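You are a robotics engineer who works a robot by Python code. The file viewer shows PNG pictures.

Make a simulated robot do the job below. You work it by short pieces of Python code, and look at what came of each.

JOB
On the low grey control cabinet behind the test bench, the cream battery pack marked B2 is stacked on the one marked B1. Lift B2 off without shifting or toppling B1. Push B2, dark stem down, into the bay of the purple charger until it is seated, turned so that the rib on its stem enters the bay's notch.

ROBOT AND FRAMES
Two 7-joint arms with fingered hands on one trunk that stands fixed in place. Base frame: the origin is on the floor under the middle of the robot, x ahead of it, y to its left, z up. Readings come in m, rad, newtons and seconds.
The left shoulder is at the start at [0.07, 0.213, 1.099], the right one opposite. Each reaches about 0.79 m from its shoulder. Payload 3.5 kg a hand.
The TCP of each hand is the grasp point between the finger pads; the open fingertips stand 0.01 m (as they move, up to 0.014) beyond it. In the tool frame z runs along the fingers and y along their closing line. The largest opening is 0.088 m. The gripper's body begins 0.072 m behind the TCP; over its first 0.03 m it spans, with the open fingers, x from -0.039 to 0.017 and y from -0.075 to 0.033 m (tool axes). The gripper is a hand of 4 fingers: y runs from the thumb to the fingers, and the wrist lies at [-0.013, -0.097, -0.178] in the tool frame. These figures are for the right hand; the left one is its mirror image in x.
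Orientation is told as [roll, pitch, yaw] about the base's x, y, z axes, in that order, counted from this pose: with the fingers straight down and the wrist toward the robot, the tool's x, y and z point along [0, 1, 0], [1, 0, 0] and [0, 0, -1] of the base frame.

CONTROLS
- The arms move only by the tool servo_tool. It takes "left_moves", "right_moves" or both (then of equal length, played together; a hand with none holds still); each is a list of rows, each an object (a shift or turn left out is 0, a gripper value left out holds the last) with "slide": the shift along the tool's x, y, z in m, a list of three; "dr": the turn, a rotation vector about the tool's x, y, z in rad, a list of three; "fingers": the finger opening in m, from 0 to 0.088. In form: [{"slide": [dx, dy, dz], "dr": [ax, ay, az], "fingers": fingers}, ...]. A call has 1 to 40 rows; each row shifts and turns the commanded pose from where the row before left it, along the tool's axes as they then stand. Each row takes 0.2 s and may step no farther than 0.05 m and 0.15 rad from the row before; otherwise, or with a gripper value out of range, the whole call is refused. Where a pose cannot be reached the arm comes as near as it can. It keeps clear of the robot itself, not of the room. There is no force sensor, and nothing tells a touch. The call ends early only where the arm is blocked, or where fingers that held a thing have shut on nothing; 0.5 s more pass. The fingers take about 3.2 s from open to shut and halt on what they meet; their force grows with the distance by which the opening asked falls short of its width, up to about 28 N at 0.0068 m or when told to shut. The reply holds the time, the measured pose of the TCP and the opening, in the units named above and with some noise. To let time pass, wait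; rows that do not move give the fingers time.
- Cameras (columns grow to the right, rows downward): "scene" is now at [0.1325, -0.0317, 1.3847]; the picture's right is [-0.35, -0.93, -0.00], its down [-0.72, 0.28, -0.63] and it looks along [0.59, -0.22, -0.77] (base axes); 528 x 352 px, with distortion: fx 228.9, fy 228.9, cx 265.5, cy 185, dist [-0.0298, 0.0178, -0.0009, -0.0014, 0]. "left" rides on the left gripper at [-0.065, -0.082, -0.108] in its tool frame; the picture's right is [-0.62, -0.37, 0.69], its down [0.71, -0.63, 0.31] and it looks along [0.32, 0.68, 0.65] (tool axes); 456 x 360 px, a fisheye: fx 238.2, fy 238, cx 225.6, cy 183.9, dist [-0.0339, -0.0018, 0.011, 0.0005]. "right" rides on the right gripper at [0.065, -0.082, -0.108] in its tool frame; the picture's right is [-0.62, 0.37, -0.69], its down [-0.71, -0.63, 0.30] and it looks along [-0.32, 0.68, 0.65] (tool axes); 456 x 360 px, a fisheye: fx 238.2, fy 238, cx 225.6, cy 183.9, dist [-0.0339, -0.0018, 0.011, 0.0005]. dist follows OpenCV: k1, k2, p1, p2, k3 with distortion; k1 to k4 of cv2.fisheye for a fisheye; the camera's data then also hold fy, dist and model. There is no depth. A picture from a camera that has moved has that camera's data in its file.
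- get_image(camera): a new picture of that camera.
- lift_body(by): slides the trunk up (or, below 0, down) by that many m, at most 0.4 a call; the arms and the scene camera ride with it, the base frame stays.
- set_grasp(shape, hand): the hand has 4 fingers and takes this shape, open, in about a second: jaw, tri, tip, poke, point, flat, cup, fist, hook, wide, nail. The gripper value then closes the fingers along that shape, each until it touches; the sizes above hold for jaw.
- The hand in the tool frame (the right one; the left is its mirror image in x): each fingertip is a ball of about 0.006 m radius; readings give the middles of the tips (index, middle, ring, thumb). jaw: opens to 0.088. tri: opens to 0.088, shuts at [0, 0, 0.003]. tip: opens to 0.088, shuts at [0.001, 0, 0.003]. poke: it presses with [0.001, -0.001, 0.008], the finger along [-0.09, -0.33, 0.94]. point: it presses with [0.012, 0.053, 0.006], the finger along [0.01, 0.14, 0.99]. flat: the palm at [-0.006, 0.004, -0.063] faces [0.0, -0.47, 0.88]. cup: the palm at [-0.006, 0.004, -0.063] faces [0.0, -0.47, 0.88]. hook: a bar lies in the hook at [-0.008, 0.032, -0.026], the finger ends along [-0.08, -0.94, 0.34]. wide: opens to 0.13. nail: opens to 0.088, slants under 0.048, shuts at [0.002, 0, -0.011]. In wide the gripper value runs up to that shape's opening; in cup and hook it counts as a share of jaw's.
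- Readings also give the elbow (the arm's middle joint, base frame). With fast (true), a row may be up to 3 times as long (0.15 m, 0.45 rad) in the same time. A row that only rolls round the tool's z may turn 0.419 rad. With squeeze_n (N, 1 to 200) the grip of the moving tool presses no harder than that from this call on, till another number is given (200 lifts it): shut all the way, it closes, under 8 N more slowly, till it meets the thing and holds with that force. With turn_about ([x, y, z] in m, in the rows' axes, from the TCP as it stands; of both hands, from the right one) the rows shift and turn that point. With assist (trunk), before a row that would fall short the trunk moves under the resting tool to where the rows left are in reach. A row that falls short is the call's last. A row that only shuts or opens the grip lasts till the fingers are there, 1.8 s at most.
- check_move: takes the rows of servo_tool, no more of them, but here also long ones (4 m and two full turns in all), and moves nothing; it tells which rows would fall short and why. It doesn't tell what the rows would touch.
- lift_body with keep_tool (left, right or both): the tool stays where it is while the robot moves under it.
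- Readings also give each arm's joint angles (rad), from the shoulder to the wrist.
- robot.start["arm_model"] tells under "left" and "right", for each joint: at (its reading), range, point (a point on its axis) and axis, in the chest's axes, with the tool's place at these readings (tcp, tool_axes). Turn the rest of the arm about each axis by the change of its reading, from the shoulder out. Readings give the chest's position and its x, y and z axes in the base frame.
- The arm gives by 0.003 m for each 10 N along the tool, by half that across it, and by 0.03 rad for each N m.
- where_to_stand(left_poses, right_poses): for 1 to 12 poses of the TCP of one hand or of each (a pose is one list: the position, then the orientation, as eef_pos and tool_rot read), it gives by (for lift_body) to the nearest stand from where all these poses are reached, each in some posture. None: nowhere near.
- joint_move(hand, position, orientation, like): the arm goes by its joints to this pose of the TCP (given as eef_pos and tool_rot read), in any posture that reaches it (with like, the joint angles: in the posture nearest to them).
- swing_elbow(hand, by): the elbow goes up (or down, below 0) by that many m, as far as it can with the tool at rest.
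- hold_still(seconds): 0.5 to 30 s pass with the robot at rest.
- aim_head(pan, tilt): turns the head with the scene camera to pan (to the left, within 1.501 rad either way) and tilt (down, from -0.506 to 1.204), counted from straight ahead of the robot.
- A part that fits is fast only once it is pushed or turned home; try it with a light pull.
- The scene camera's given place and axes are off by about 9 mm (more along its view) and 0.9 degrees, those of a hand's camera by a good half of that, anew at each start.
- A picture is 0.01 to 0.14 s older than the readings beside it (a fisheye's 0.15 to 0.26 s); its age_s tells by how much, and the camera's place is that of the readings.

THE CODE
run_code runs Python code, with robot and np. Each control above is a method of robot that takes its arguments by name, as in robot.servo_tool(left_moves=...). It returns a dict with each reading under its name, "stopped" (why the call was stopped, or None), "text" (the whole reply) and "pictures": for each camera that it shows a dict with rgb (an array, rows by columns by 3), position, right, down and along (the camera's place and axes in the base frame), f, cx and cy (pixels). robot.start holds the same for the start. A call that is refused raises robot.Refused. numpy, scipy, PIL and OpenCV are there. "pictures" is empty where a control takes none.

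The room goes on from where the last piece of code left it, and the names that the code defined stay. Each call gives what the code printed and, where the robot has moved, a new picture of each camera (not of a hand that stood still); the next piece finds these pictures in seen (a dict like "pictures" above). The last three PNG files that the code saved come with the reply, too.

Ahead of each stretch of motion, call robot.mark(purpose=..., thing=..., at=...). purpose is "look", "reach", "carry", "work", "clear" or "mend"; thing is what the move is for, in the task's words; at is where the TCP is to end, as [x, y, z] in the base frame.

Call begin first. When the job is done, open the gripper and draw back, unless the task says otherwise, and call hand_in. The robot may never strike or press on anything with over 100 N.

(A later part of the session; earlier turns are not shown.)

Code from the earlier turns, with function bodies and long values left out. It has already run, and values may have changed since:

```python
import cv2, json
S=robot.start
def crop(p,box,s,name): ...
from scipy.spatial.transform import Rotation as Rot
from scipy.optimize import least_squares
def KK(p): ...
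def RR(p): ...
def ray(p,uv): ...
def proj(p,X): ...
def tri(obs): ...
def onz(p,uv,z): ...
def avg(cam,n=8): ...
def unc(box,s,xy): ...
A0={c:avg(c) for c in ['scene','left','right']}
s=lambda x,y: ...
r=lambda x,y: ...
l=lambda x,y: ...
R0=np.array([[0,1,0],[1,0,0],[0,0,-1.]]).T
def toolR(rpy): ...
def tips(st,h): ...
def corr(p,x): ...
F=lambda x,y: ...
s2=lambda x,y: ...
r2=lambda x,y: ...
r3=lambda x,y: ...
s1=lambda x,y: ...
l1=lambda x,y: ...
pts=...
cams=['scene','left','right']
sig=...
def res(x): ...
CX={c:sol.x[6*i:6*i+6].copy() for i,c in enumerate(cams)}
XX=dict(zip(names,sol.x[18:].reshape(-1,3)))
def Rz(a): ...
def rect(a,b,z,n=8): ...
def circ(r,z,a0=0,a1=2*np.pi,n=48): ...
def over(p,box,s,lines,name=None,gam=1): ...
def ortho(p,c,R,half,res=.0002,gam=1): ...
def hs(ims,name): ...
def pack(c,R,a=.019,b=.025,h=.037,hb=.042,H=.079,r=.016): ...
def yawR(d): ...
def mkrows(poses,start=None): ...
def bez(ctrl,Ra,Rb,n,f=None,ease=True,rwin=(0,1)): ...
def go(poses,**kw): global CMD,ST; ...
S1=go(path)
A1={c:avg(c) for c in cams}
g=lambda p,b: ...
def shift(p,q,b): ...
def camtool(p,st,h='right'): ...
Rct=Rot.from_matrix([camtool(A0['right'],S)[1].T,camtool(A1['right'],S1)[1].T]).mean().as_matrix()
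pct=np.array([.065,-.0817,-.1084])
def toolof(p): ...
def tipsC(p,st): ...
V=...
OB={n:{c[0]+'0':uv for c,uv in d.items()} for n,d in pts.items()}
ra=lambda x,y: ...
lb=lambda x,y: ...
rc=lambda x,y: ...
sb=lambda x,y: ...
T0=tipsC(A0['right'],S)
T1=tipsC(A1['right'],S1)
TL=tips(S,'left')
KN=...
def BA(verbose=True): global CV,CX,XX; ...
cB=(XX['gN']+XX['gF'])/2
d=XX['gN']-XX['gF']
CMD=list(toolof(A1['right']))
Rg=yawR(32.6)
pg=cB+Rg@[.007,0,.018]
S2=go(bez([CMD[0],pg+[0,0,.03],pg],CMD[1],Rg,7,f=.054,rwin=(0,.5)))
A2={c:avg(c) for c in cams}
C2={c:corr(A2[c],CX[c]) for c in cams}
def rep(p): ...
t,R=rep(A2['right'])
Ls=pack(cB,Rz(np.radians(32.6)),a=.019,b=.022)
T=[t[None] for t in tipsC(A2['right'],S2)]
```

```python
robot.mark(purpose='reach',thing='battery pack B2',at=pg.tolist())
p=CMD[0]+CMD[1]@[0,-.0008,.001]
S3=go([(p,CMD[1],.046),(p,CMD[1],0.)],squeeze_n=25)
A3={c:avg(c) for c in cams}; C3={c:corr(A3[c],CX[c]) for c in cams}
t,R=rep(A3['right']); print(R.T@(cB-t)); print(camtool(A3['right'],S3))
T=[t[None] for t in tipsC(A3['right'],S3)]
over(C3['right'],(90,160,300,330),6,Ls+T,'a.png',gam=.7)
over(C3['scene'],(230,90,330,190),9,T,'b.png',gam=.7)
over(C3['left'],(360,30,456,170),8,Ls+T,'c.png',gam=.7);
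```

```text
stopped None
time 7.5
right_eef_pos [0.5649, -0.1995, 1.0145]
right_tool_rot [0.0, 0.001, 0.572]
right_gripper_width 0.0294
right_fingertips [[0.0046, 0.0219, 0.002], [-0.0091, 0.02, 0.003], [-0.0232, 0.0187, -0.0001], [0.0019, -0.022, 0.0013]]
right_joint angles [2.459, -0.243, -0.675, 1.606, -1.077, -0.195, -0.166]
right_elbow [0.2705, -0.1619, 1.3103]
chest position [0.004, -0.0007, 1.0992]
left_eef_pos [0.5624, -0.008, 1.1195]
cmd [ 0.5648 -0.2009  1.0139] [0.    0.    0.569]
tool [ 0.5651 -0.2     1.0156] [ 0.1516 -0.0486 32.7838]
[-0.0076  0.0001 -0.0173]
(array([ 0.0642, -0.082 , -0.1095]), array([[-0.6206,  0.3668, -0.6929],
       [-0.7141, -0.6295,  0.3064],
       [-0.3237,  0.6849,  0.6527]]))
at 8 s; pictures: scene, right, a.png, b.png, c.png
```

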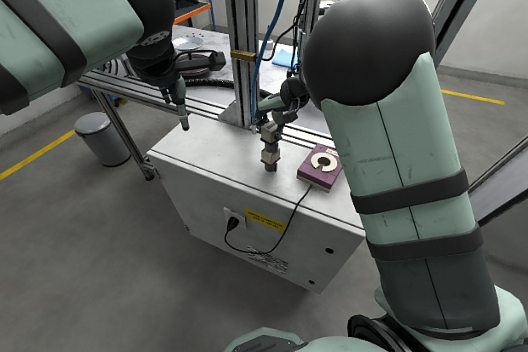

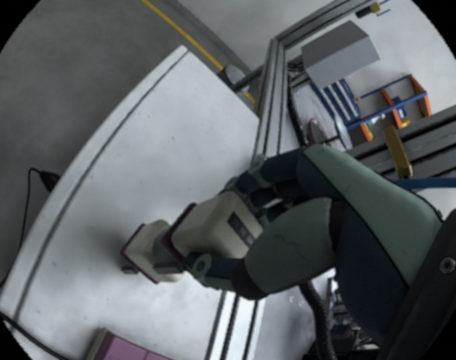

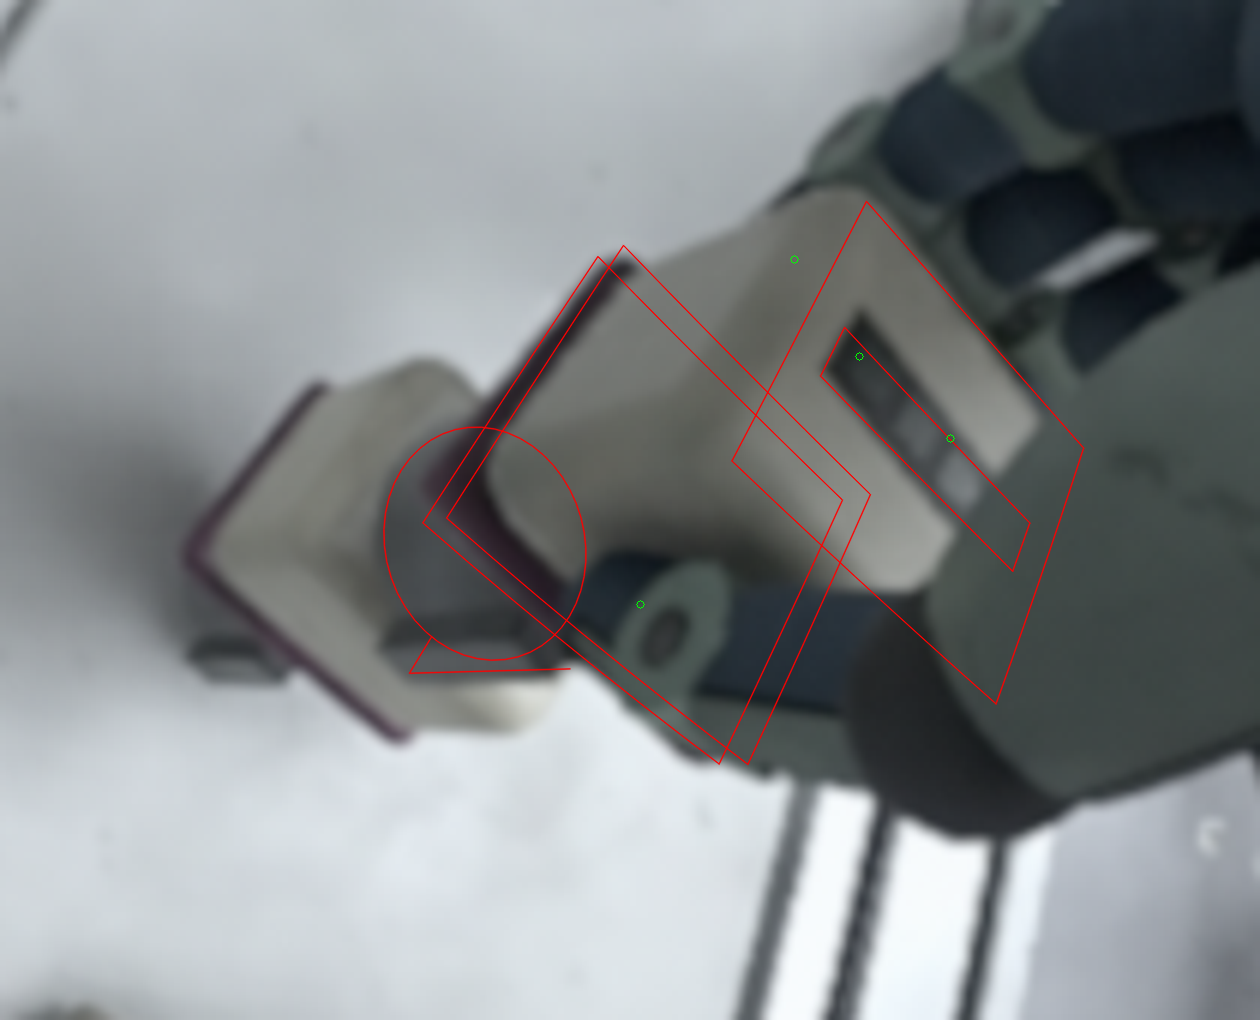

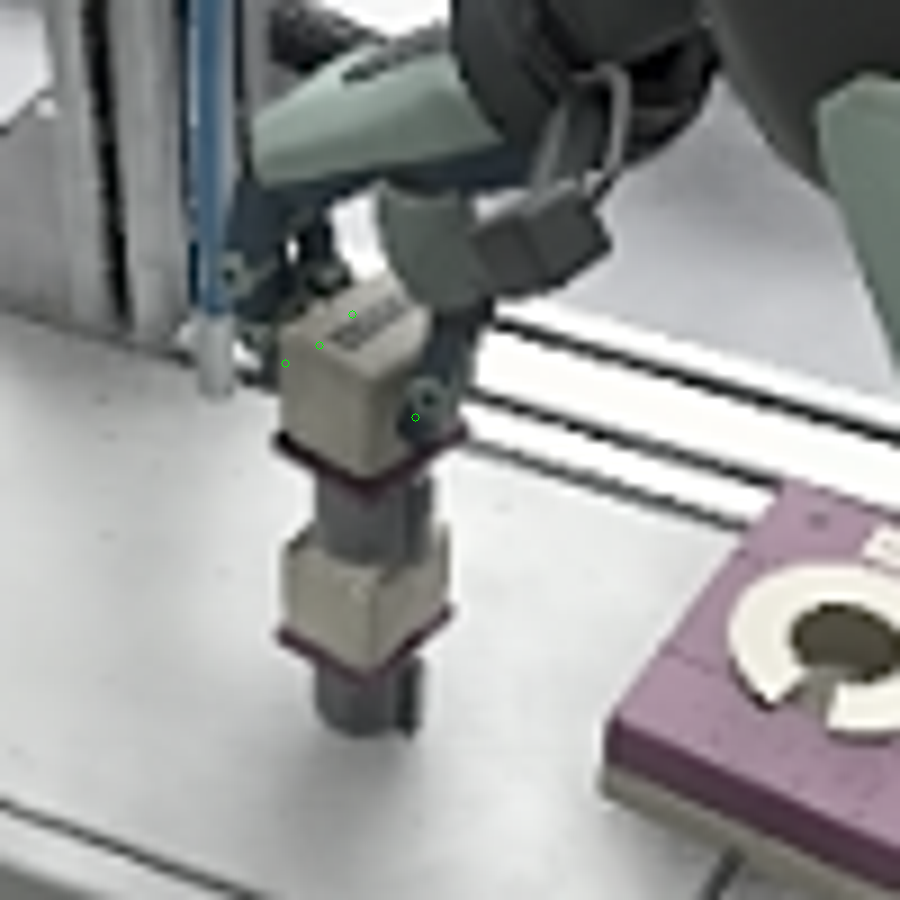

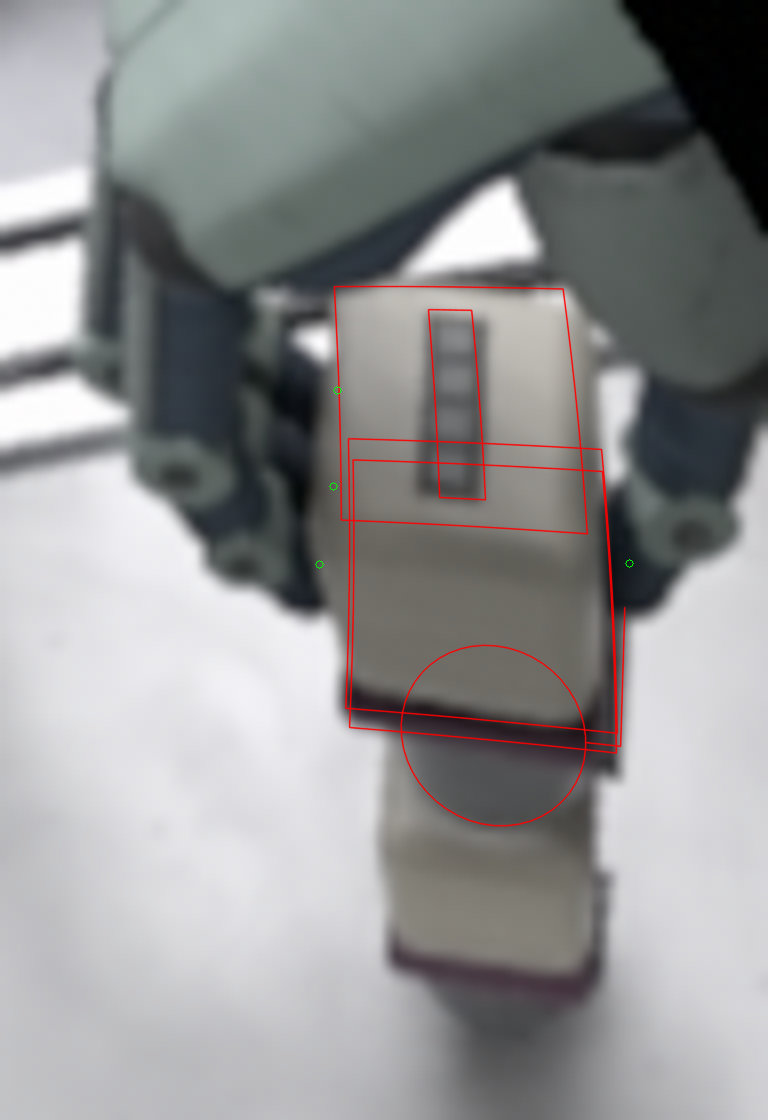

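```python
import time
print('B1 shift scene',shift(A2['scene'],A3['scene'],(256,155,286,178)),'left',shift(A2['left'],A3['left'],(402,135,442,165)))
l3=lambda x,y:unc((360,30),8,(x,y))
a=onz(C3['left'],l3(449,497),cB[2]); b=onz(C3['left'],l3(459,318),cB[2]); d=a-b
print((a+b)/2,np.degrees(np.arctan2(d[1],d[0]))-90)
over(A3['right'],(110,185,270,305),9,[],'a.png',gam=.6)
over(A2['right'],(110,185,270,305),9,[],'b.png',gam=.6)
hs([ortho(CV[v],[.5005,-.3435,.920],Rz(np.radians(-52.5)),.05,.00015) for v in['s0','r0']],'c.png')
```

```text
B1 shift scene (0.997, array([0.0551, 0.0369], dtype=float32)) left (0.996, array([-0.1435,  0.0892], dtype=float32))
[ 0.5691 -0.2057  1.0329] 26.765984667935655
at 8 s; pictures: a.png, b.png, c.png
```

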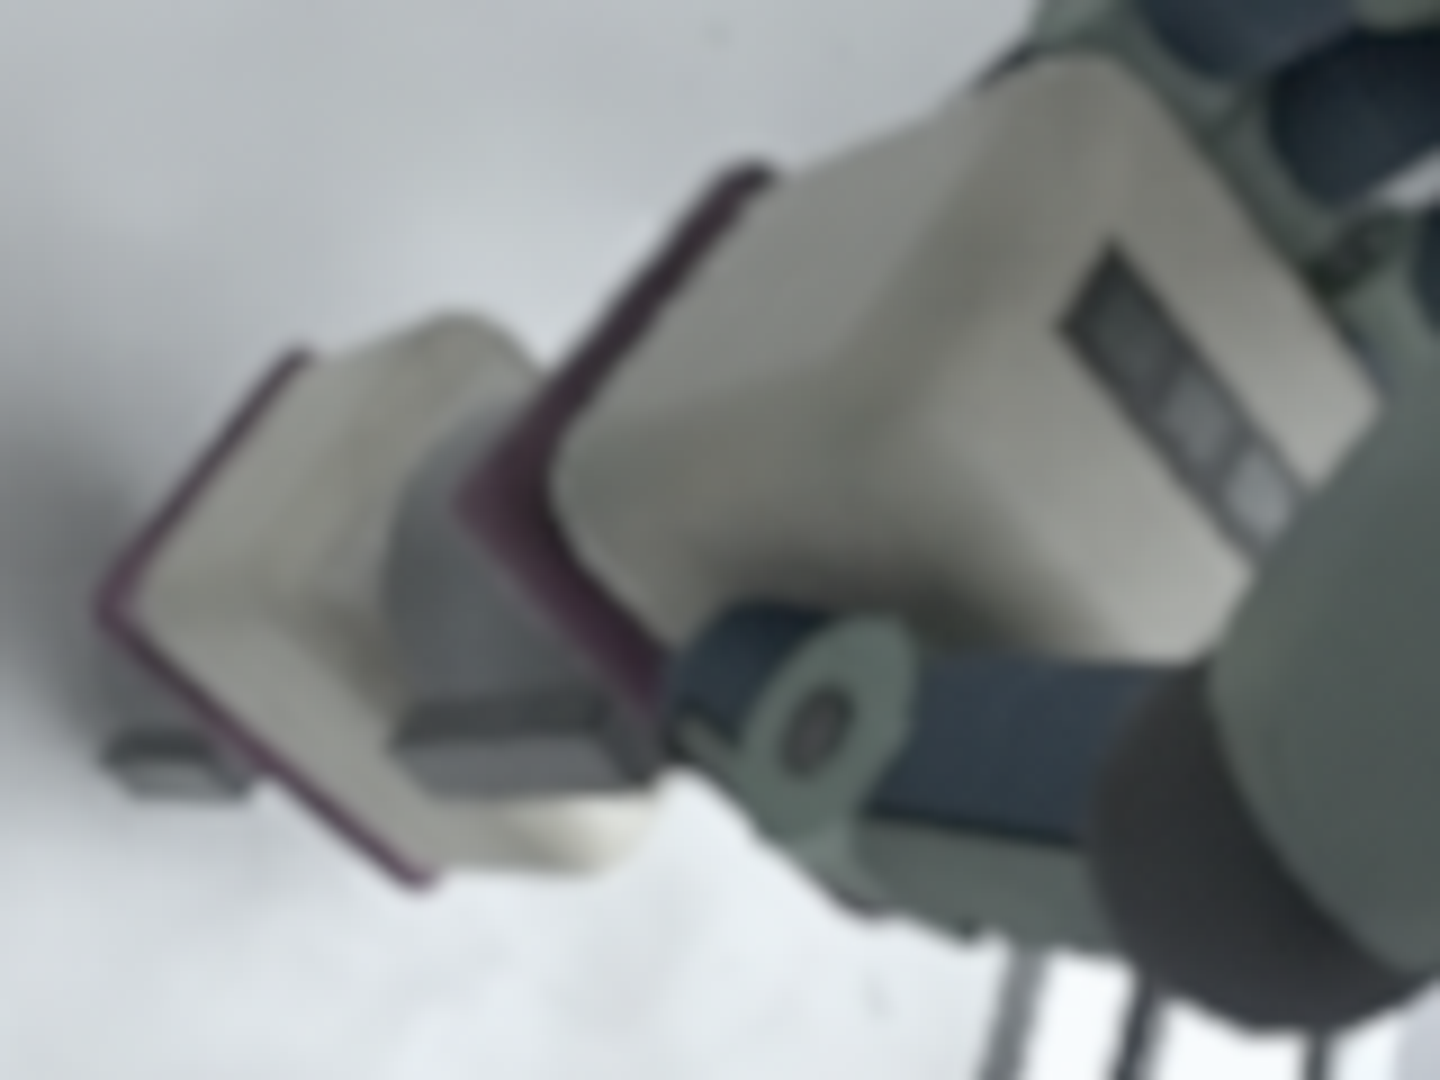

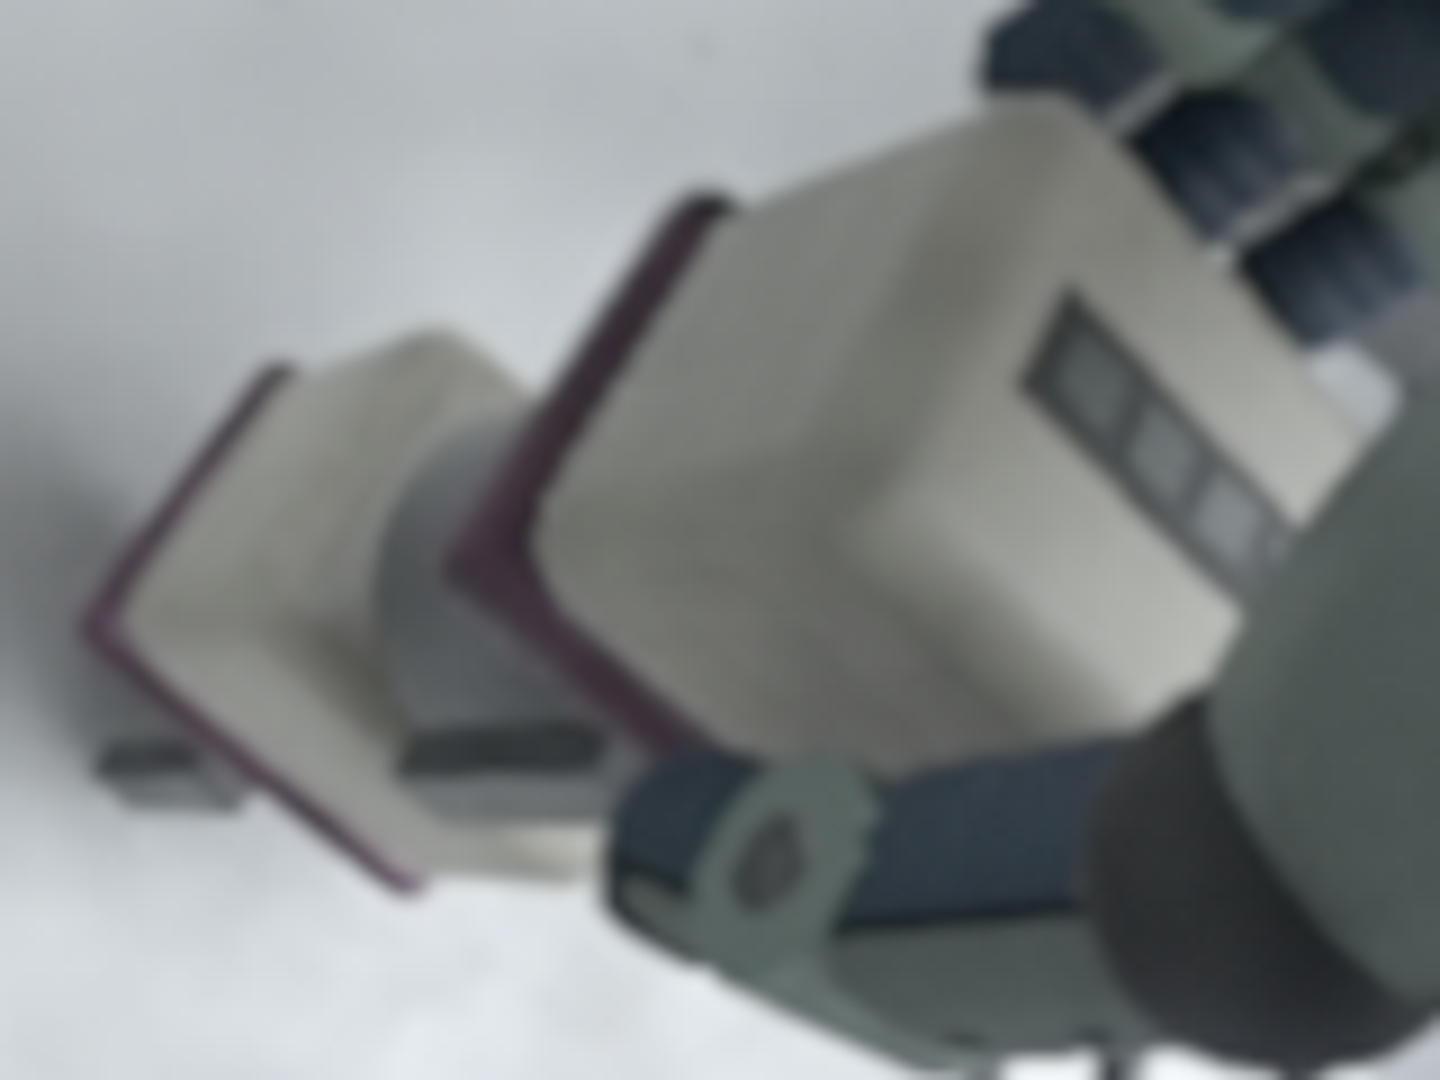

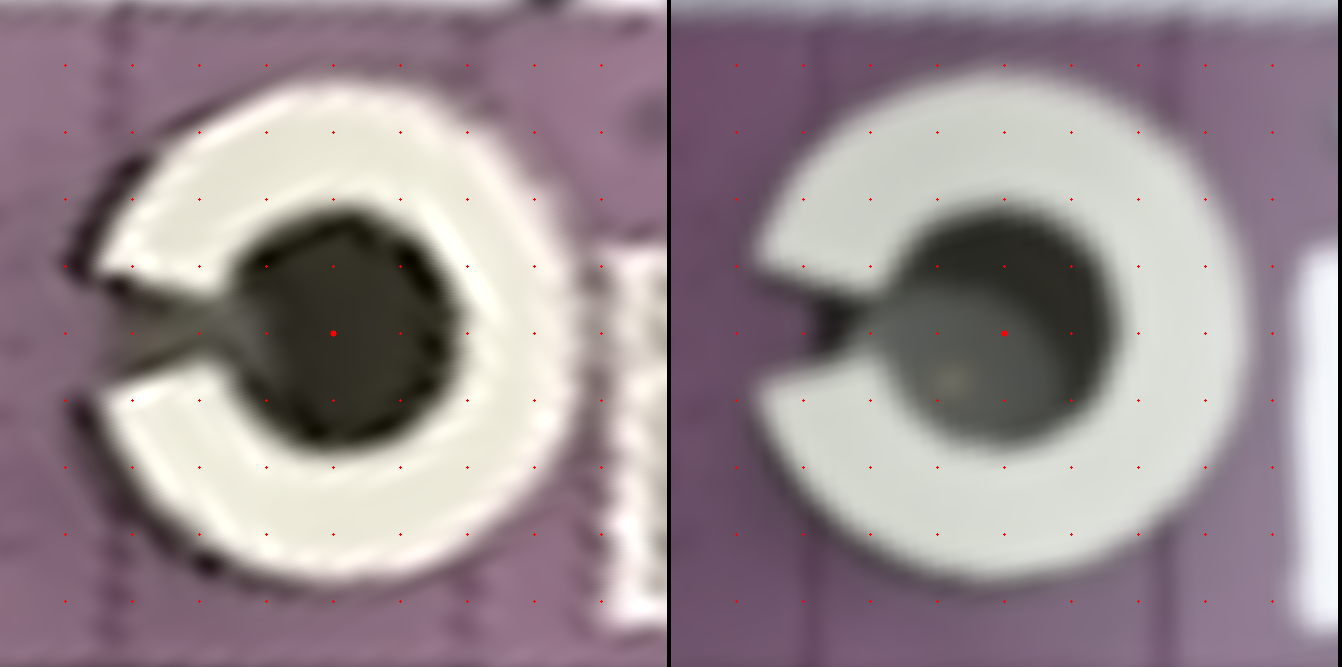

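```python
Ri=yawR(-46.5); cH=np.array([.5005,-.3425,.922])
off=CMD[1].T@(np.array([.5691,-.2060,.955])-CMD[0]); print(off)
ph=cH+[0,0,.018]-Ri@off
p0=CMD[0]
path=bez([p0,p0+[0,0,.045],p0+[0,0,.05],ph+[0,0,.06],ph],CMD[1],Ri,19,rwin=(.13,.95))
print(np.array([q[0] for q in path])); print(max(np.linalg.norm(r_['dr']) for r_ in mkrows(path)))
ck=robot.check_move(right_moves=mkrows(path))['text']; print(ck)
if ck.startswith('every'):
    robot.mark(purpose='carry',thing='battery pack B2',at=ph.tolist())
    S4=go(path)
    A4={c:avg(c) for c in cams}; C4={c:corr(A4[c],CX[c]) for c in cams}
    t,R=rep(A4['right'])
    over(A4['right'],(90,185,270,325),8,[],'a.png',gam=.7)
    over(A4['scene'],(240,90,380,210),8,[],'b.png',gam=.7)
```

```text
[-0.0066  0.0008  0.0589]
[[ 0.5648 -0.2009  1.0155]
 [ 0.5648 -0.201   1.0201]
 [ 0.5647 -0.2012  1.0273]
 [ 0.564  -0.2028  1.0366]
 [ 0.5615 -0.2084  1.046 ]
 [ 0.5569 -0.219   1.0518]
 [ 0.5512 -0.2318  1.054 ]
 [ 0.5451 -0.2456  1.0541]
 [ 0.5389 -0.2599  1.0527]
 [ 0.5326 -0.2741  1.05  ]
 [ 0.5265 -0.288   1.0461]
 [ 0.5207 -0.301   1.0411]
 [ 0.5155 -0.3127  1.035 ]
 [ 0.5112 -0.3227  1.0278]
 [ 0.5079 -0.3301  1.0199]
 [ 0.5058 -0.3348  1.0119]
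 [ 0.5049 -0.3368  1.0051]
 [ 0.5047 -0.3373  1.0005]
 [ 0.5047 -0.3374  0.9989]]
0.13279339094001197
every row is in reach
right fingertips at the last pose, as now bent (base frame): [[0.524, -0.349, 0.996], [0.513, -0.357, 0.996], [0.502, -0.366, 0.999], [0.491, -0.319, 0.998]]
stopped None
time 11.8
right_eef_pos [0.5053, -0.3371, 0.9998]
right_tool_rot [-0.004, 0.004, -0.804]
right_gripper_width 0.0284
right_fingertips [[0.0046, 0.0209, 0.0031], [-0.0095, 0.0213, 0.0032], [-0.0243, 0.0199, 0.0], [0.0008, -0.0225, 0.0018]]
right_joint angles [2.705, -0.227, -0.36, 1.983, 0.031, -0.274, 0.635]
right_elbow [0.216, -0.1584, 1.3502]
chest position [0.004, -0.0008, 1.0994]
left_eef_pos [0.5626, -0.0081, 1.1192]
cmd [ 0.5047 -0.3374  0.9989] [ 0.      0.     -0.8116]
tool [ 0.5049 -0.3377  0.9996] [ -0.2268   0.2606 -46.0568]
at 12 s; pictures: scene, right, a.png, b.png
```

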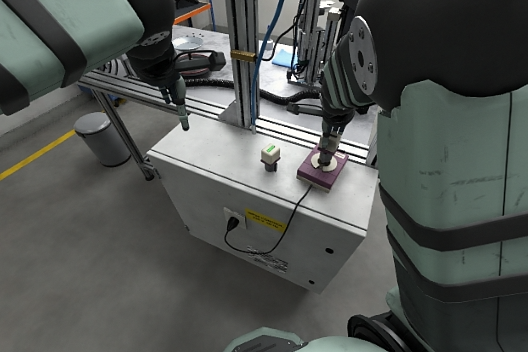

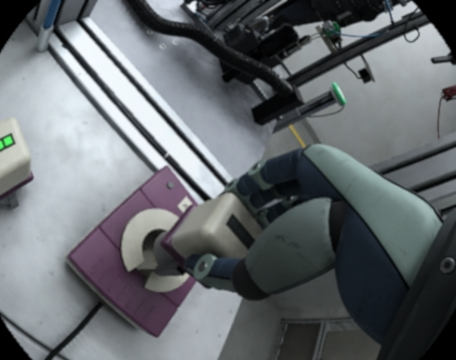

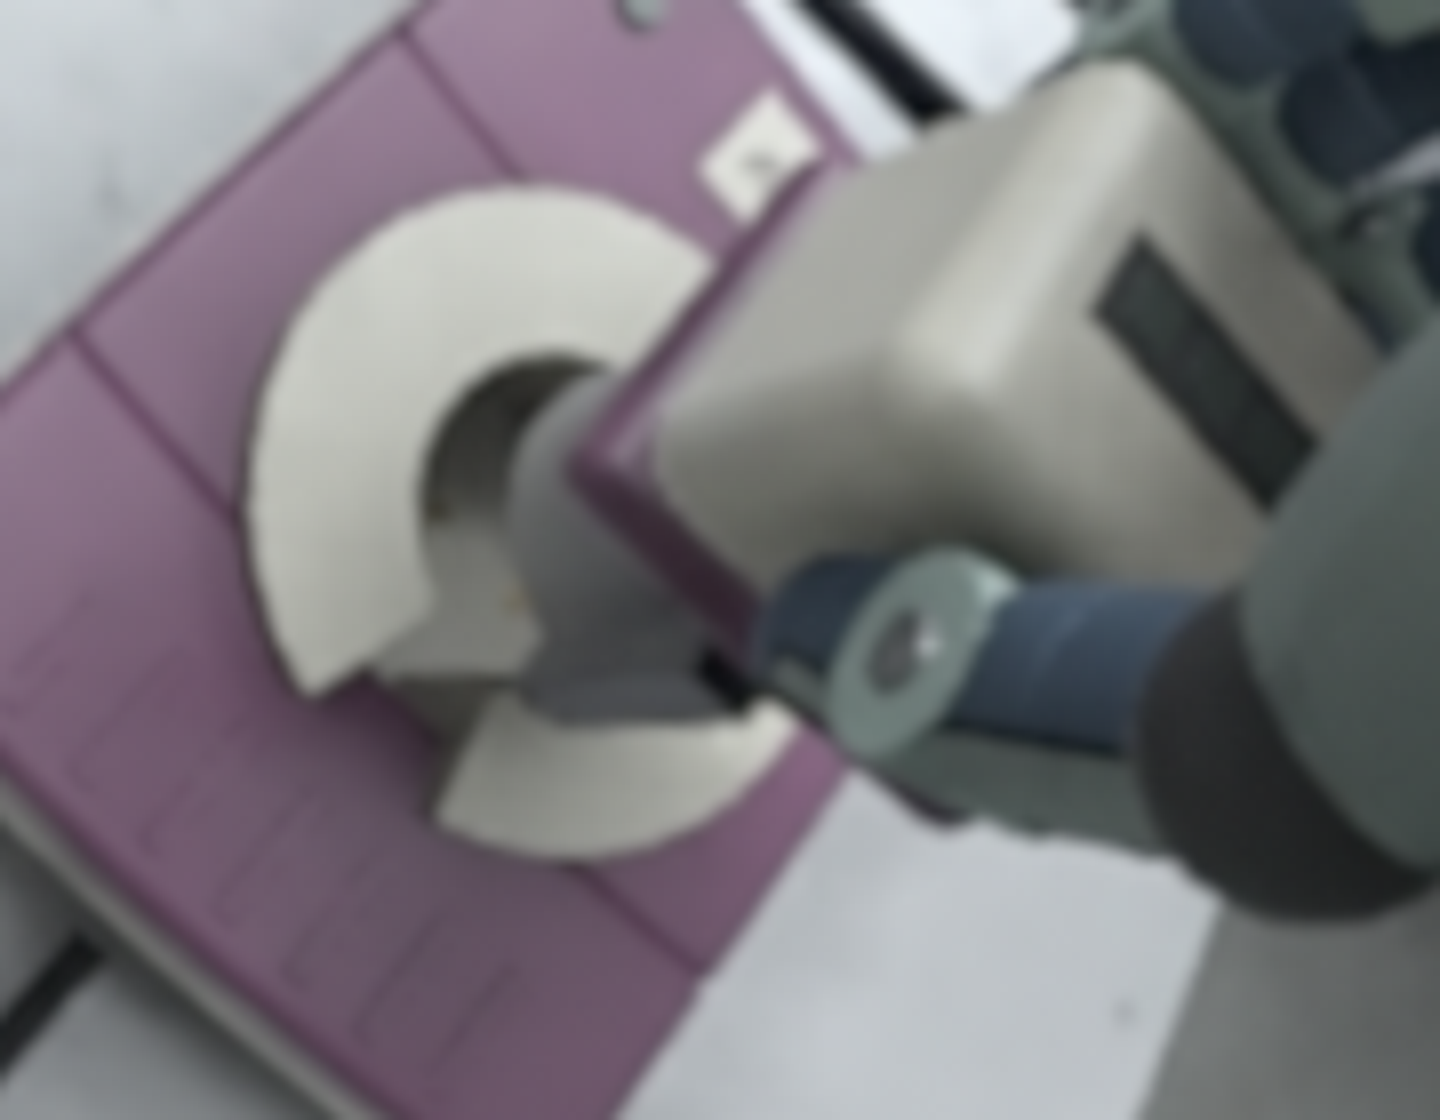

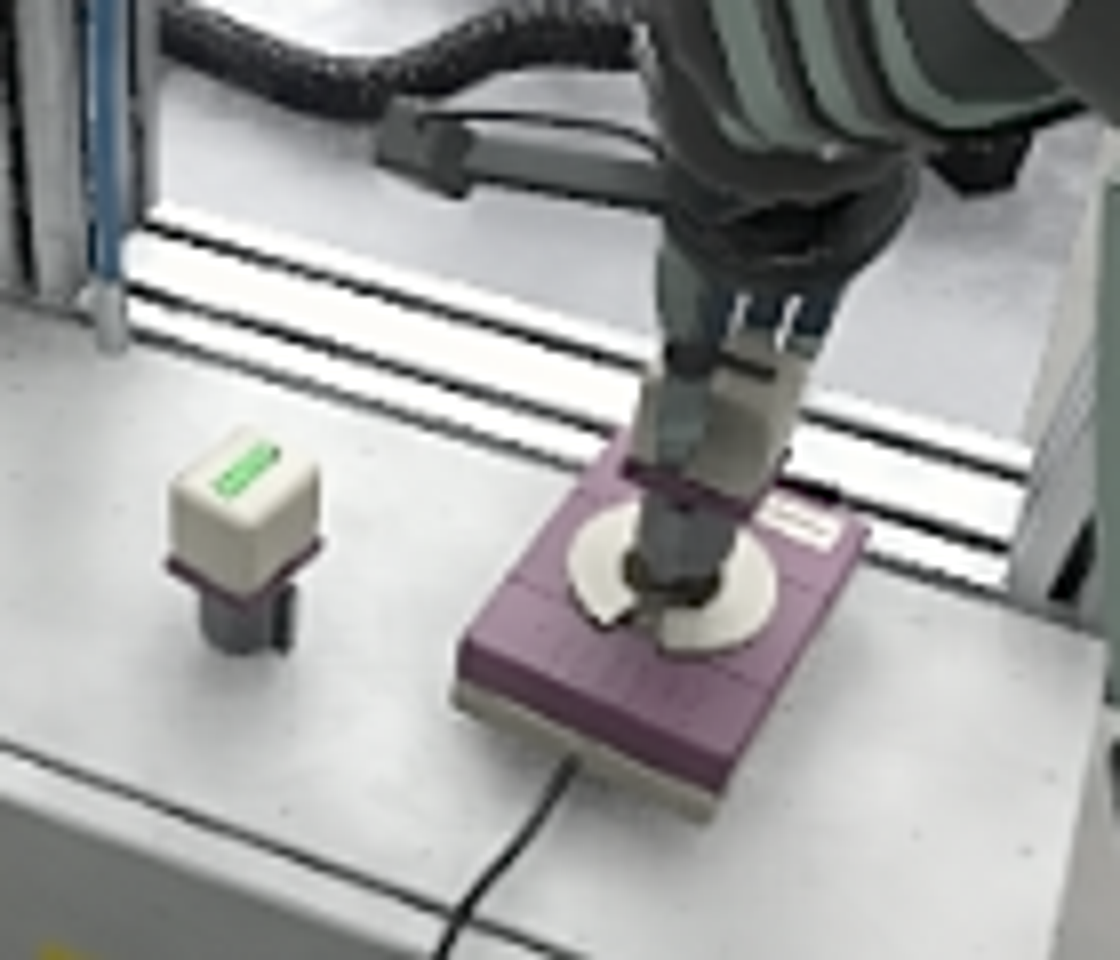

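```python
from scipy.ndimage import map_coordinates, gaussian_filter1d
V.update({'r2':('right',A2['right']),'l2':('left',A2['left']),'r3':('right',A3['right']),'l3':('left',A3['left']),'s3':('scene',A3['scene']),'r4':('right',A4['right']),'s4':('scene',A4['scene']),'l4':('left',A4['left'])})
PR={} # name: (value, prior mean, prior sd)
def addp(n,v,sd,m=None): v=np.atleast_1d(np.array(v,float)); PR[n]=[v.copy(),v.copy() if m is None else np.zeros_like(v)+m,np.zeros_like(v)+sd]
for c in cams: addp(c,CX[c],sig[c],0)
for v in V: addp(v,np.zeros(6),[.0005]*3+[.0012]*3)
# a,b (band), ha,hb_ (head), h (band top), hb (band bottom), H, r, rib out, rib half w, ga, gb, rr, rib top
addp('shape',[.0186,.0232,.0176,.0222,.0365,.0405,.0785,.0163,.0225,.003,.0043,.0148,.005,.048],.002)
addp('B1',[.5693,-.2064,.9548,0,0,np.radians(32.6)],[.01,.01,.01,1e-4,1e-4,.1])
addp('B2',[*cB,0,0,np.radians(32.6)],[.01,.01,.01,1e-4,1e-4,.1])
addp('B2_3',[.5691,-.2057,1.033,0,0,np.radians(26.5)],[.01,.01,.01,.05,.05,.1])
addp('B2_4',[.5005,-.3425,1.018,0,0,np.radians(-52)],[.01,.01,.01,.05,.05,.1])
addp('ch',[.5005,-.3425,.922,0,0,np.radians(-52.5)],[.01,.01,.01,1e-4,1e-4,.1])
# r in, r out, box drop, x-, x+, y-, y+, notch half angle
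addp('chs',[.0178,.038,.0064,-.064,.068,-.051,.05,.24],[.002,.002,.003,.005,.005,.005,.005,.05])
def pose(x): return x[:3],Rot.from_euler('xyz',x[3:]).as_matrix()
def seg(a,b,n=6,m=.15): t=np.linspace(m,1-m,n)[:,None]; a=np.array(a,float);b=np.array(b,float); return a*(1-t)+b*t,np.tile((b-a)/np.linalg.norm(b-a),(n,1))
def arc(r,z,a0,a1,n): t=np.linspace(a0,a1,n); return np.c_[r*np.cos(t),r*np.sin(t),0*t+z],np.c_[-np.sin(t),np.cos(t),0*t]
def sil(p0,p1,r,c,out,n=5):
    p0=np.array(p0,float);p1=np.array(p1,float);u=(p1-p0)/np.linalg.norm(p1-p0); w=c-p0; w=w-u*(w@u); D=np.linalg.norm(w); w/=D; k=np.cross(u,w)
    if k@np.array(out)<0: k=-k
    o=r*(w*r/D+k*np.sqrt(1-(r/D)**2)); return seg(p0+o,p1+o,n)
def pack_edges(sh,c):
    a,b,ha,hb_,h,hb,H,r,ro,rw,ga,gb,rr,rt=sh; E={}; sx=np.sign(c[0]); sy=np.sign(c[1]); th=np.arctan2(c[1],c[0])
    E['g+x']=seg([ga,-gb,0],[ga,gb,0]);E['g-x']=seg([-ga,-gb,0],[-ga,gb,0]);E['g+y']=seg([-ga,gb,0],[ga,gb,0],3,.3);E['g-y']=seg([-ga,-gb,0],[ga,-gb,0],3,.3)
    E['bx']=seg([-a,-b,-hb],[-a,b,-hb],9,.08);E['by']=seg([-a,b,-hb],[a,b,-hb],7)
    E['tx']=seg([-ha,-hb_+rr,-h],[-ha,hb_-rr,-h],7,.05);E['ty']=seg([-ha+rr,hb_,-h],[ha-rr,hb_,-h])
    E['sb']=arc(r,-H,th-1.4,th+1.4,15)
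    k=np.array([-np.sin(th),np.cos(th),0]); E['sl']=sil([0,0,-H],[0,0,-hb],r,c,-k);E['sr']=sil([0,0,-H],[0,0,-hb],r,c,k)
    E['rb']=seg([-ro,-rw,-H],[-ro,rw,-H],3,.35);E['r-']=seg([-ro,-rw,-H],[-ro,-rw,-rt]);E['r+']=seg([-ro,rw,-H],[-ro,rw,-rt])
    z=-rr-.0004
    E['v++']=sil([ha-rr,hb_-rr,z],[ha-rr,hb_-rr,-h+.004],rr,c,[1,1,0]);E['v--']=sil([-ha+rr,-hb_+rr,z],[-ha+rr,-hb_+rr,-h+.004],rr,c,[-1,-1,0])
    E['t+x']=sil([ha-rr,hb_-rr,z],[ha-rr,-hb_+rr,z],rr,c,[1,0,1]);E['t-y']=sil([ha-rr,-hb_+rr,z],[-ha+rr,-hb_+rr,z],rr,c,[0,-1,1]);E['t-x']=sil([-ha+rr,hb_-rr,z],[-ha+rr,-hb_+rr,z],rr,c,[-1,0,0])
    return E
def ch_edges(s_,c):
    ri,ro,dz,x0,x1,y0,y1,na=s_; E={}
    E['in']=arc(ri,0,-np.pi+.45,np.pi-.45,30);E['out']=arc(ro,0,-np.pi+.36,np.pi-.36,40)
    for s,n in((1,'n+'),(-1,'n-')):
        u=np.array([-np.cos(na),s*np.sin(na),0]); E[n]=seg(u*ri,u*ro,5,.2)
    E['x0']=seg([x0,y0,-dz],[x0,y1,-dz],8);E['x1']=seg([x1,y0,-dz],[x1,y1,-dz],10,.06);E['y0']=seg([x0,y0,-dz],[x1,y0,-dz],8,.08);E['y1']=seg([x0,y1,-dz],[x1,y1,-dz],8,.08)
    return E
def vals(): return {k:v[0] for k,v in PR.items()}
def camv(P,v): return corr(V[v][1],P[V[v][0]]+P[v])
def edges(P,C,o):
    t,R=pose(P[o]); c=R.T@(C['position']-t)
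    E=ch_edges(P['chs'],c) if o.startswith('ch') else pack_edges(P['shape'],c)
    return E,t,R
def inside(P,o,X):
    t,R=pose(P[o]); Y=(X-t)@R; a,b,ha,hb_,h,hb,H,r,ro,rw,ga,gb,rr,rt=P['shape']; x,y,z=Y[...,0],Y[...,1],Y[...,2]; e=.0003
    q=np.stack([np.abs(x)-ha+rr,np.abs(y)-hb_+rr,z+rr+.0004],-1); m=(np.linalg.norm(np.maximum(q,0),axis=-1)<rr-e)&(z>-h)
    m|=(np.abs(x)<a-e)&(np.abs(y)<b-e)&(z<-h)&(z>-hb); m|=(np.hypot(x,y)<r-e)&(z<-hb)&(z>-H); m|=(x>-ro+e)&(x<0)&(np.abs(y)<rw-e)&(z<-rt)&(z>-H)
    return m
G=['g+x','g-x','g+y','g-y']; CH=['in','out','n+','n-']
USE={'s0':{'B2':['bx','by','sb','sl','v++'],'B1':['bx','by','sb','sl','r-','v++','v--'],'ch':CH+['x0','y1']},
'r0':{'B2':['tx','sb'],'B1':['tx','sb','sr'],'ch':CH+['y1','x1','y0']},
'l0':{'B2':G+['ty','by','sb','t+x','t-x'],'B1':['ty','by']},
'l1':{'B2':G+['ty','by','sb','t+x','t-x'],'B1':['ty','by']},
'l2':{'B2':G+['ty','by','sb','t+x','t-x'],'B1':['ty','by']},
'l3':{'B2_3':G+['ty','by','sb'],'B1':['ty','by']},
'l4':{'B1':['ty','by','t+x','t-x']},
'r1':{'B2':G+['bx','by','tx','ty','v++','t+x','r-','r+','rb'],'B1':['bx','by','v++','t+x','r-']},
'r2':{'B2':G+['bx','by','tx','ty','v++','t+x','r-','r+','rb','sb'],'B1':['bx','by','v++','t+x','r-','rb']},
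'r3':{'B2_3':G+['bx','by','tx','ty','v++','t+x','r-','r+','rb','sb'],'B1':['bx','by','v++','t+x','r-','rb']},
's3':{'B2_3':['bx','by','sb','sl'],'B1':['bx','by','sb','sl','r-','v++','v--'],'ch':CH+['x0','y1']},
'r4':{'B2_4':G+['bx','by','tx','v++','t+x','r-','rb','sb'],'B1':['bx','v--','t-y'],'ch':CH+['y0','x1']},
's4':{'B2_4':['tx','sl','sr','sb'],'B1':['bx','by','sb','sl','r-','v++','v--'],'ch':CH+['x0','y1']}}
u9=lambda L:np.array([unc((110,185),9,q) for q in L]); u8=lambda L:np.array([unc((90,185),8,q) for q in L]); us=lambda L:np.array([unc((240,90),8,q) for q in L])
MASK={'r1':[np.array([ra(*q) for q in[(790,1000),(830,850),(1060,790),(1300,760),(1300,1000)]])],
'r2':[u9([(585,900),(620,770),(700,730),(1150,700),(1330,440),(1440,300),(1700,300),(1700,1100),(700,1100)])],
'r3':[u9([(640,770),(660,630),(740,580),(1190,640),(1370,390),(1700,300),(1700,1100),(800,1100)])],
'r4':[u8([(730,720),(750,590),(830,530),(1230,560),(1380,330),(1700,200),(1700,1100),(900,860)])],
's4':[us([(645,490),(715,490),(740,340),(830,340),(900,0),(620,0)])]}
def measure(v,w=2.5):
    P=vals(); C=camv(P,v); im=np.asarray(C['rgb'],float); out=[]
    for o,ns in USE[v].items():
        E,t,R=edges(P,C,o)
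        for n in ns:
            X=E[n][0]@R.T+t; uv=proj(C,X); tg=proj(C,X+1e-4*E[n][1]@R.T)-uv; nr=np.c_[-tg[:,1],tg[:,0]]; nr/=np.linalg.norm(nr,axis=1)[:,None]
            ii=[];mm=[]
            for i in range(len(X)):
                if not(4<uv[i,0]<im.shape[1]-5 and 4<uv[i,1]<im.shape[0]-5): continue
                if any(cv2.pointPolygonTest(m.astype(np.float32),tuple(map(float,uv[i])),True)>-1 for m in MASK.get(v,[])): continue
                d=C['position']-X[i]; D=np.linalg.norm(d); d/=D; L=X[i]+np.arange(.001,.15,.0007)[:,None]*d; tt=R@E[n][1][i]*D/238*1.5; nn=np.cross(tt,d)*1.3
                if any(inside(P,o2,L+s_).any() for o2 in USE[v] if not o2.startswith('ch') for s_ in ([0,tt,-tt] if o2==o else [0,tt,-tt,nn,-nn])): continue
                s_=np.arange(-w-1.5,w+1.51,.1); pr=0
                for k in(-.7,0,.7):
                    Q=uv[i]+s_[:,None]*nr[i]+k*np.array([nr[i,1],-nr[i,0]]); pr=pr+np.array([map_coordinates(im[...,c],[Q[:,1],Q[:,0]],order=1) for c in range(3)])/3
                gr=np.linalg.norm(gaussian_filter1d(pr,5,axis=1,order=1),axis=0)*10; ok=np.abs(s_)<=w
                pk=[j for j in range(1,len(s_)-1) if ok[j] and gr[j]>=gr[j-1] and gr[j]>gr[j+1] and gr[j]>max(4,.4*gr[ok].max())]
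                if not pk: continue
                j=min(pk,key=lambda j:abs(s_[j])); ii.append(i); mm.append(uv[i]+s_[j]*nr[i])
            if ii: out.append((o,n,np.array(ii),np.array(mm),nr[ii]))
    return out
PN=['cabNL','cabNL2','cabFL','cabNR','cabNR2','cabFR','led','w1']
OB['led']['r4']=unc((90,185),8,(645,4))
for n in PN: addp('p_'+n,XX[n],.02)
for n in ['cabNL','cabNL2','cabFL']:
    OB[n]['l4']=OB[n]['l2']=OB[n]['l3']=OB[n]['l1']=OB[n]['l0']+shift(A0['left'],A2['left'],tuple(int(q) for q in np.r_[OB[n]['l0']-[5,10],OB[n]['l0']+10]))[1]
    if 's1' in OB[n]: OB[n]['s3']=OB[n]['s4']=OB[n]['s1']
def vres(P,v):
    C=camv(P,v); o_=[]; cache={}
    M=MEAS.get(v,[])
    if M:
        Xs=[]
        for o,n,ii,mm,nr in M:
            if o not in cache: cache[o]=edges(P,C,o)
            E,t,R=cache[o]; Xs.append(E[n][0][ii]@R.T+t)
        o_.append(((proj(C,np.vstack(Xs))-np.vstack([m[3] for m in M]))*np.vstack([m[4] for m in M])).sum(1)/.45)
    for n in PN:
        if v in OB[n]: o_.append((proj(C,P['p_'+n])[0]-OB[n][v])/.5)
    for v2,Y,uv,sg in KN:
        if v2==v: o_.append((proj(C,Y)[0]-uv)/sg)
    return np.concatenate(o_) if o_ else np.zeros(0)
def deps(v): return [V[v][0],v,'shape','chs']+list(USE.get(v,{}))+['p_'+n for n in PN if v in OB[n]]
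def extra(P): return np.array([(P['B2'][2]-P['shape'][6]-P['B1'][2]+.0004)/.0003,(P['B1'][2]-P['shape'][6]-P['p_cabNL'][2])/.0007]+[(P['p_'+n][2]-P['p_cabNL'][2])/.0005 for n in PN[1:6]])
def fit(keys=None,its=3,views=None):
    global COV,OFF
    keys=keys or list(PR); OFF={}; N=0
    for k in keys: OFF[k]=N; N+=len(PR[k][0])
    for it in range(its):
        P=vals(); Hh=np.zeros((N,N)); g_=np.zeros(N); cost=0
        for f,dk,rob in [((lambda P,v=v:vres(P,v)),deps(v),1) for v in (views or V)]+[(extra,['B1','B2','shape']+['p_'+n for n in PN],0)]:
            r0=f(P); J=np.zeros((len(r0),N))
            for k in dk:
                if k not in OFF: continue
                for j in range(len(P[k])):
                    Q=dict(P); Q[k]=P[k].copy(); Q[k][j]+=1e-6; J[:,OFF[k]+j]=(f(Q)-r0)/1e-6
            w=1/(1+(r0/1.5)**2) if rob else 1+0*r0; Hh+=J.T@(J*w[:,None]); g_+=J.T@(w*r0); cost+=(w*r0**2).sum()
        for k in keys:
            i=np.arange(len(P[k]))+OFF[k]; Hh[i,i]+=1/PR[k][2]**2; g_[i]+=(PR[k][0]-PR[k][1])/PR[k][2]**2
        dx=-np.linalg.solve(Hh,g_)
        for k in keys: PR[k][0]=PR[k][0]+dx[OFF[k]:OFF[k]+len(P[k])]
    COV=np.linalg.inv(Hh); return cost
def rel(o,ch='ch'):
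    P=vals(); t,R=pose(P[o]); tc,Rc=pose(P[ch])
    print(o,'stem end in bay frame mm',1e3*Rc.T@(t+R@[0,0,-P['shape'][6]]-tc),'top',1e3*Rc.T@(t-tc),'deg',Rot.from_matrix(Rc.T@R).as_euler('xyz',degrees=True))
def show(v,box,s,gam=.7):
    P=vals(); C=camv(P,v); Ls=[]
    for o,ns in USE[v].items():
        E,t,R=edges(P,C,o); Ls+=[E[n][0]@R.T+t for n in ns]
    im=over(C,box,s,Ls,gam=gam)
    for m in MEAS[v]:
        for q in m[3]: cv2.circle(im,tuple(int(round(x)) for x in (q-box[:2]+.5)*s-.5),2,(0,255,0),-1)
    return im
t0=time.time()
for w in(4,3,2,1.5):
    MEAS={v:measure(v,w if v[0]!='s' else min(w,2)) for v in USE}; print(fit(its=3),sum(len(m[2]) for M in MEAS.values() for m in M),time.time()-t0); rel('B2_4')
for k,v in vals().items(): print(k,v)
hs([show('r4',(55,155,270,345),6)],'a.png'); hs([show('s4',(285,125,360,200),12)],'b.png'); hs([show('r2',(110,185,270,305),5),show('r3',(110,185,270,305),5)],'c.png')
```

```text
676.326599897432 1282 3.97595477104187
B2_4 stem end in bay frame mm [-1.0143 -1.0828 16.7595] top [-1.5281 -0.627  95.6898] deg [-0.3396 -0.3651  1.3526]
518.2049081865342 1283 7.802785396575928
B2_4 stem end in bay frame mm [-2.0951 -1.5203 17.8368] top [-2.0756 -0.4912 96.6164] deg [-0.7471  0.0455  2.3997]
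322.16985224573193 1248 11.658522367477417
B2_4 stem end in bay frame mm [-2.7805 -1.7095 17.9321] top [-2.0799 -0.4048 96.8783] deg [-0.9326  0.5341  1.5607]
301.4269081078015 1253 15.639416694641113
B2_4 stem end in bay frame mm [-2.6918 -1.7145 17.971 ] top [-2.0934 -0.4476 96.8824] deg [-0.9072  0.46    1.6032]
scene [-0.0021  0.0026 -0.0079 -0.0129 -0.0018 -0.0107]
left [ 0.0037  0.0062 -0.008  -0.0081  0.0037  0.0003]
right [ 0.0004 -0.002   0.0081 -0.0064  0.0083  0.0064]
s0 [-0.      0.      0.     -0.0001 -0.0001 -0.0003]
l0 [ 0.      0.0001  0.0001  0.0003 -0.      0.0001]
r0 [-0.0001  0.0002  0.0001  0.0001  0.0005  0.0005]
s1 [ 0.     -0.0001 -0.0001  0.0003  0.0001 -0.0002]
l1 [-0.     -0.      0.     -0.0001 -0.     -0.0001]
r1 [-0.0006  0.0003  0.0011 -0.0001  0.0002 -0.0004]
r2 [ 0.0011 -0.0003 -0.0006 -0.      0.0002 -0.0001]
l2 [-0.      0.0001  0.0001 -0.0001 -0.0001 -0.0002]
r3 [-0.0007  0.     -0.0001 -0.0001 -0.0007 -0.0003]
l3 [ 0.     -0.0001 -0.0003 -0.0002  0.0002  0.    ]
s3 [-0.      0.     -0.     -0.0001  0.      0.0001]
r4 [ 0.0002 -0.0003 -0.0004  0.     -0.      0.0005]
s4 [ 0.      0.      0.0001 -0.0003 -0.0001  0.0002]
l4 [ 0.0001  0.     -0.     -0.0002  0.0001  0.    ]
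shape [0.0168 0.0238 0.019  0.0226 0.0345 0.042  0.0789 0.0167 0.0228 0.0034
 0.0044 0.0149 0.0054 0.048 ]
B1 [ 0.569  -0.2064  0.9536 -0.     -0.      0.5508]
B2 [ 0.5695 -0.2065  1.0324  0.      0.      0.567 ]
B2_3 [ 0.5689 -0.2059  1.033  -0.0005  0.0099  0.4708]
B2_4 [ 0.4991 -0.3425  1.0178 -0.0158  0.008  -0.8918]
ch [ 0.5007 -0.3439  0.9209 -0.      0.     -0.9197]
chs [ 0.0183  0.0372  0.0067 -0.0628  0.0706 -0.0508  0.0513  0.2541]
p_cabNL [0.7679 0.1456 0.8743]
p_cabNL2 [0.7818 0.1322 0.8745]
p_cabFL [ 0.9415 -0.0246  0.8743]
p_cabNR [ 0.2753 -0.3456  0.8743]
p_cabNR2 [ 0.2887 -0.3597  0.8742]
p_cabFR [ 0.4477 -0.5184  0.8743]
p_led [ 0.5614 -0.3681  0.9166]
p_w1 [ 0.8677 -0.4281  0.842 ]
at 12 s; pictures: a.png, b.png, c.png
```

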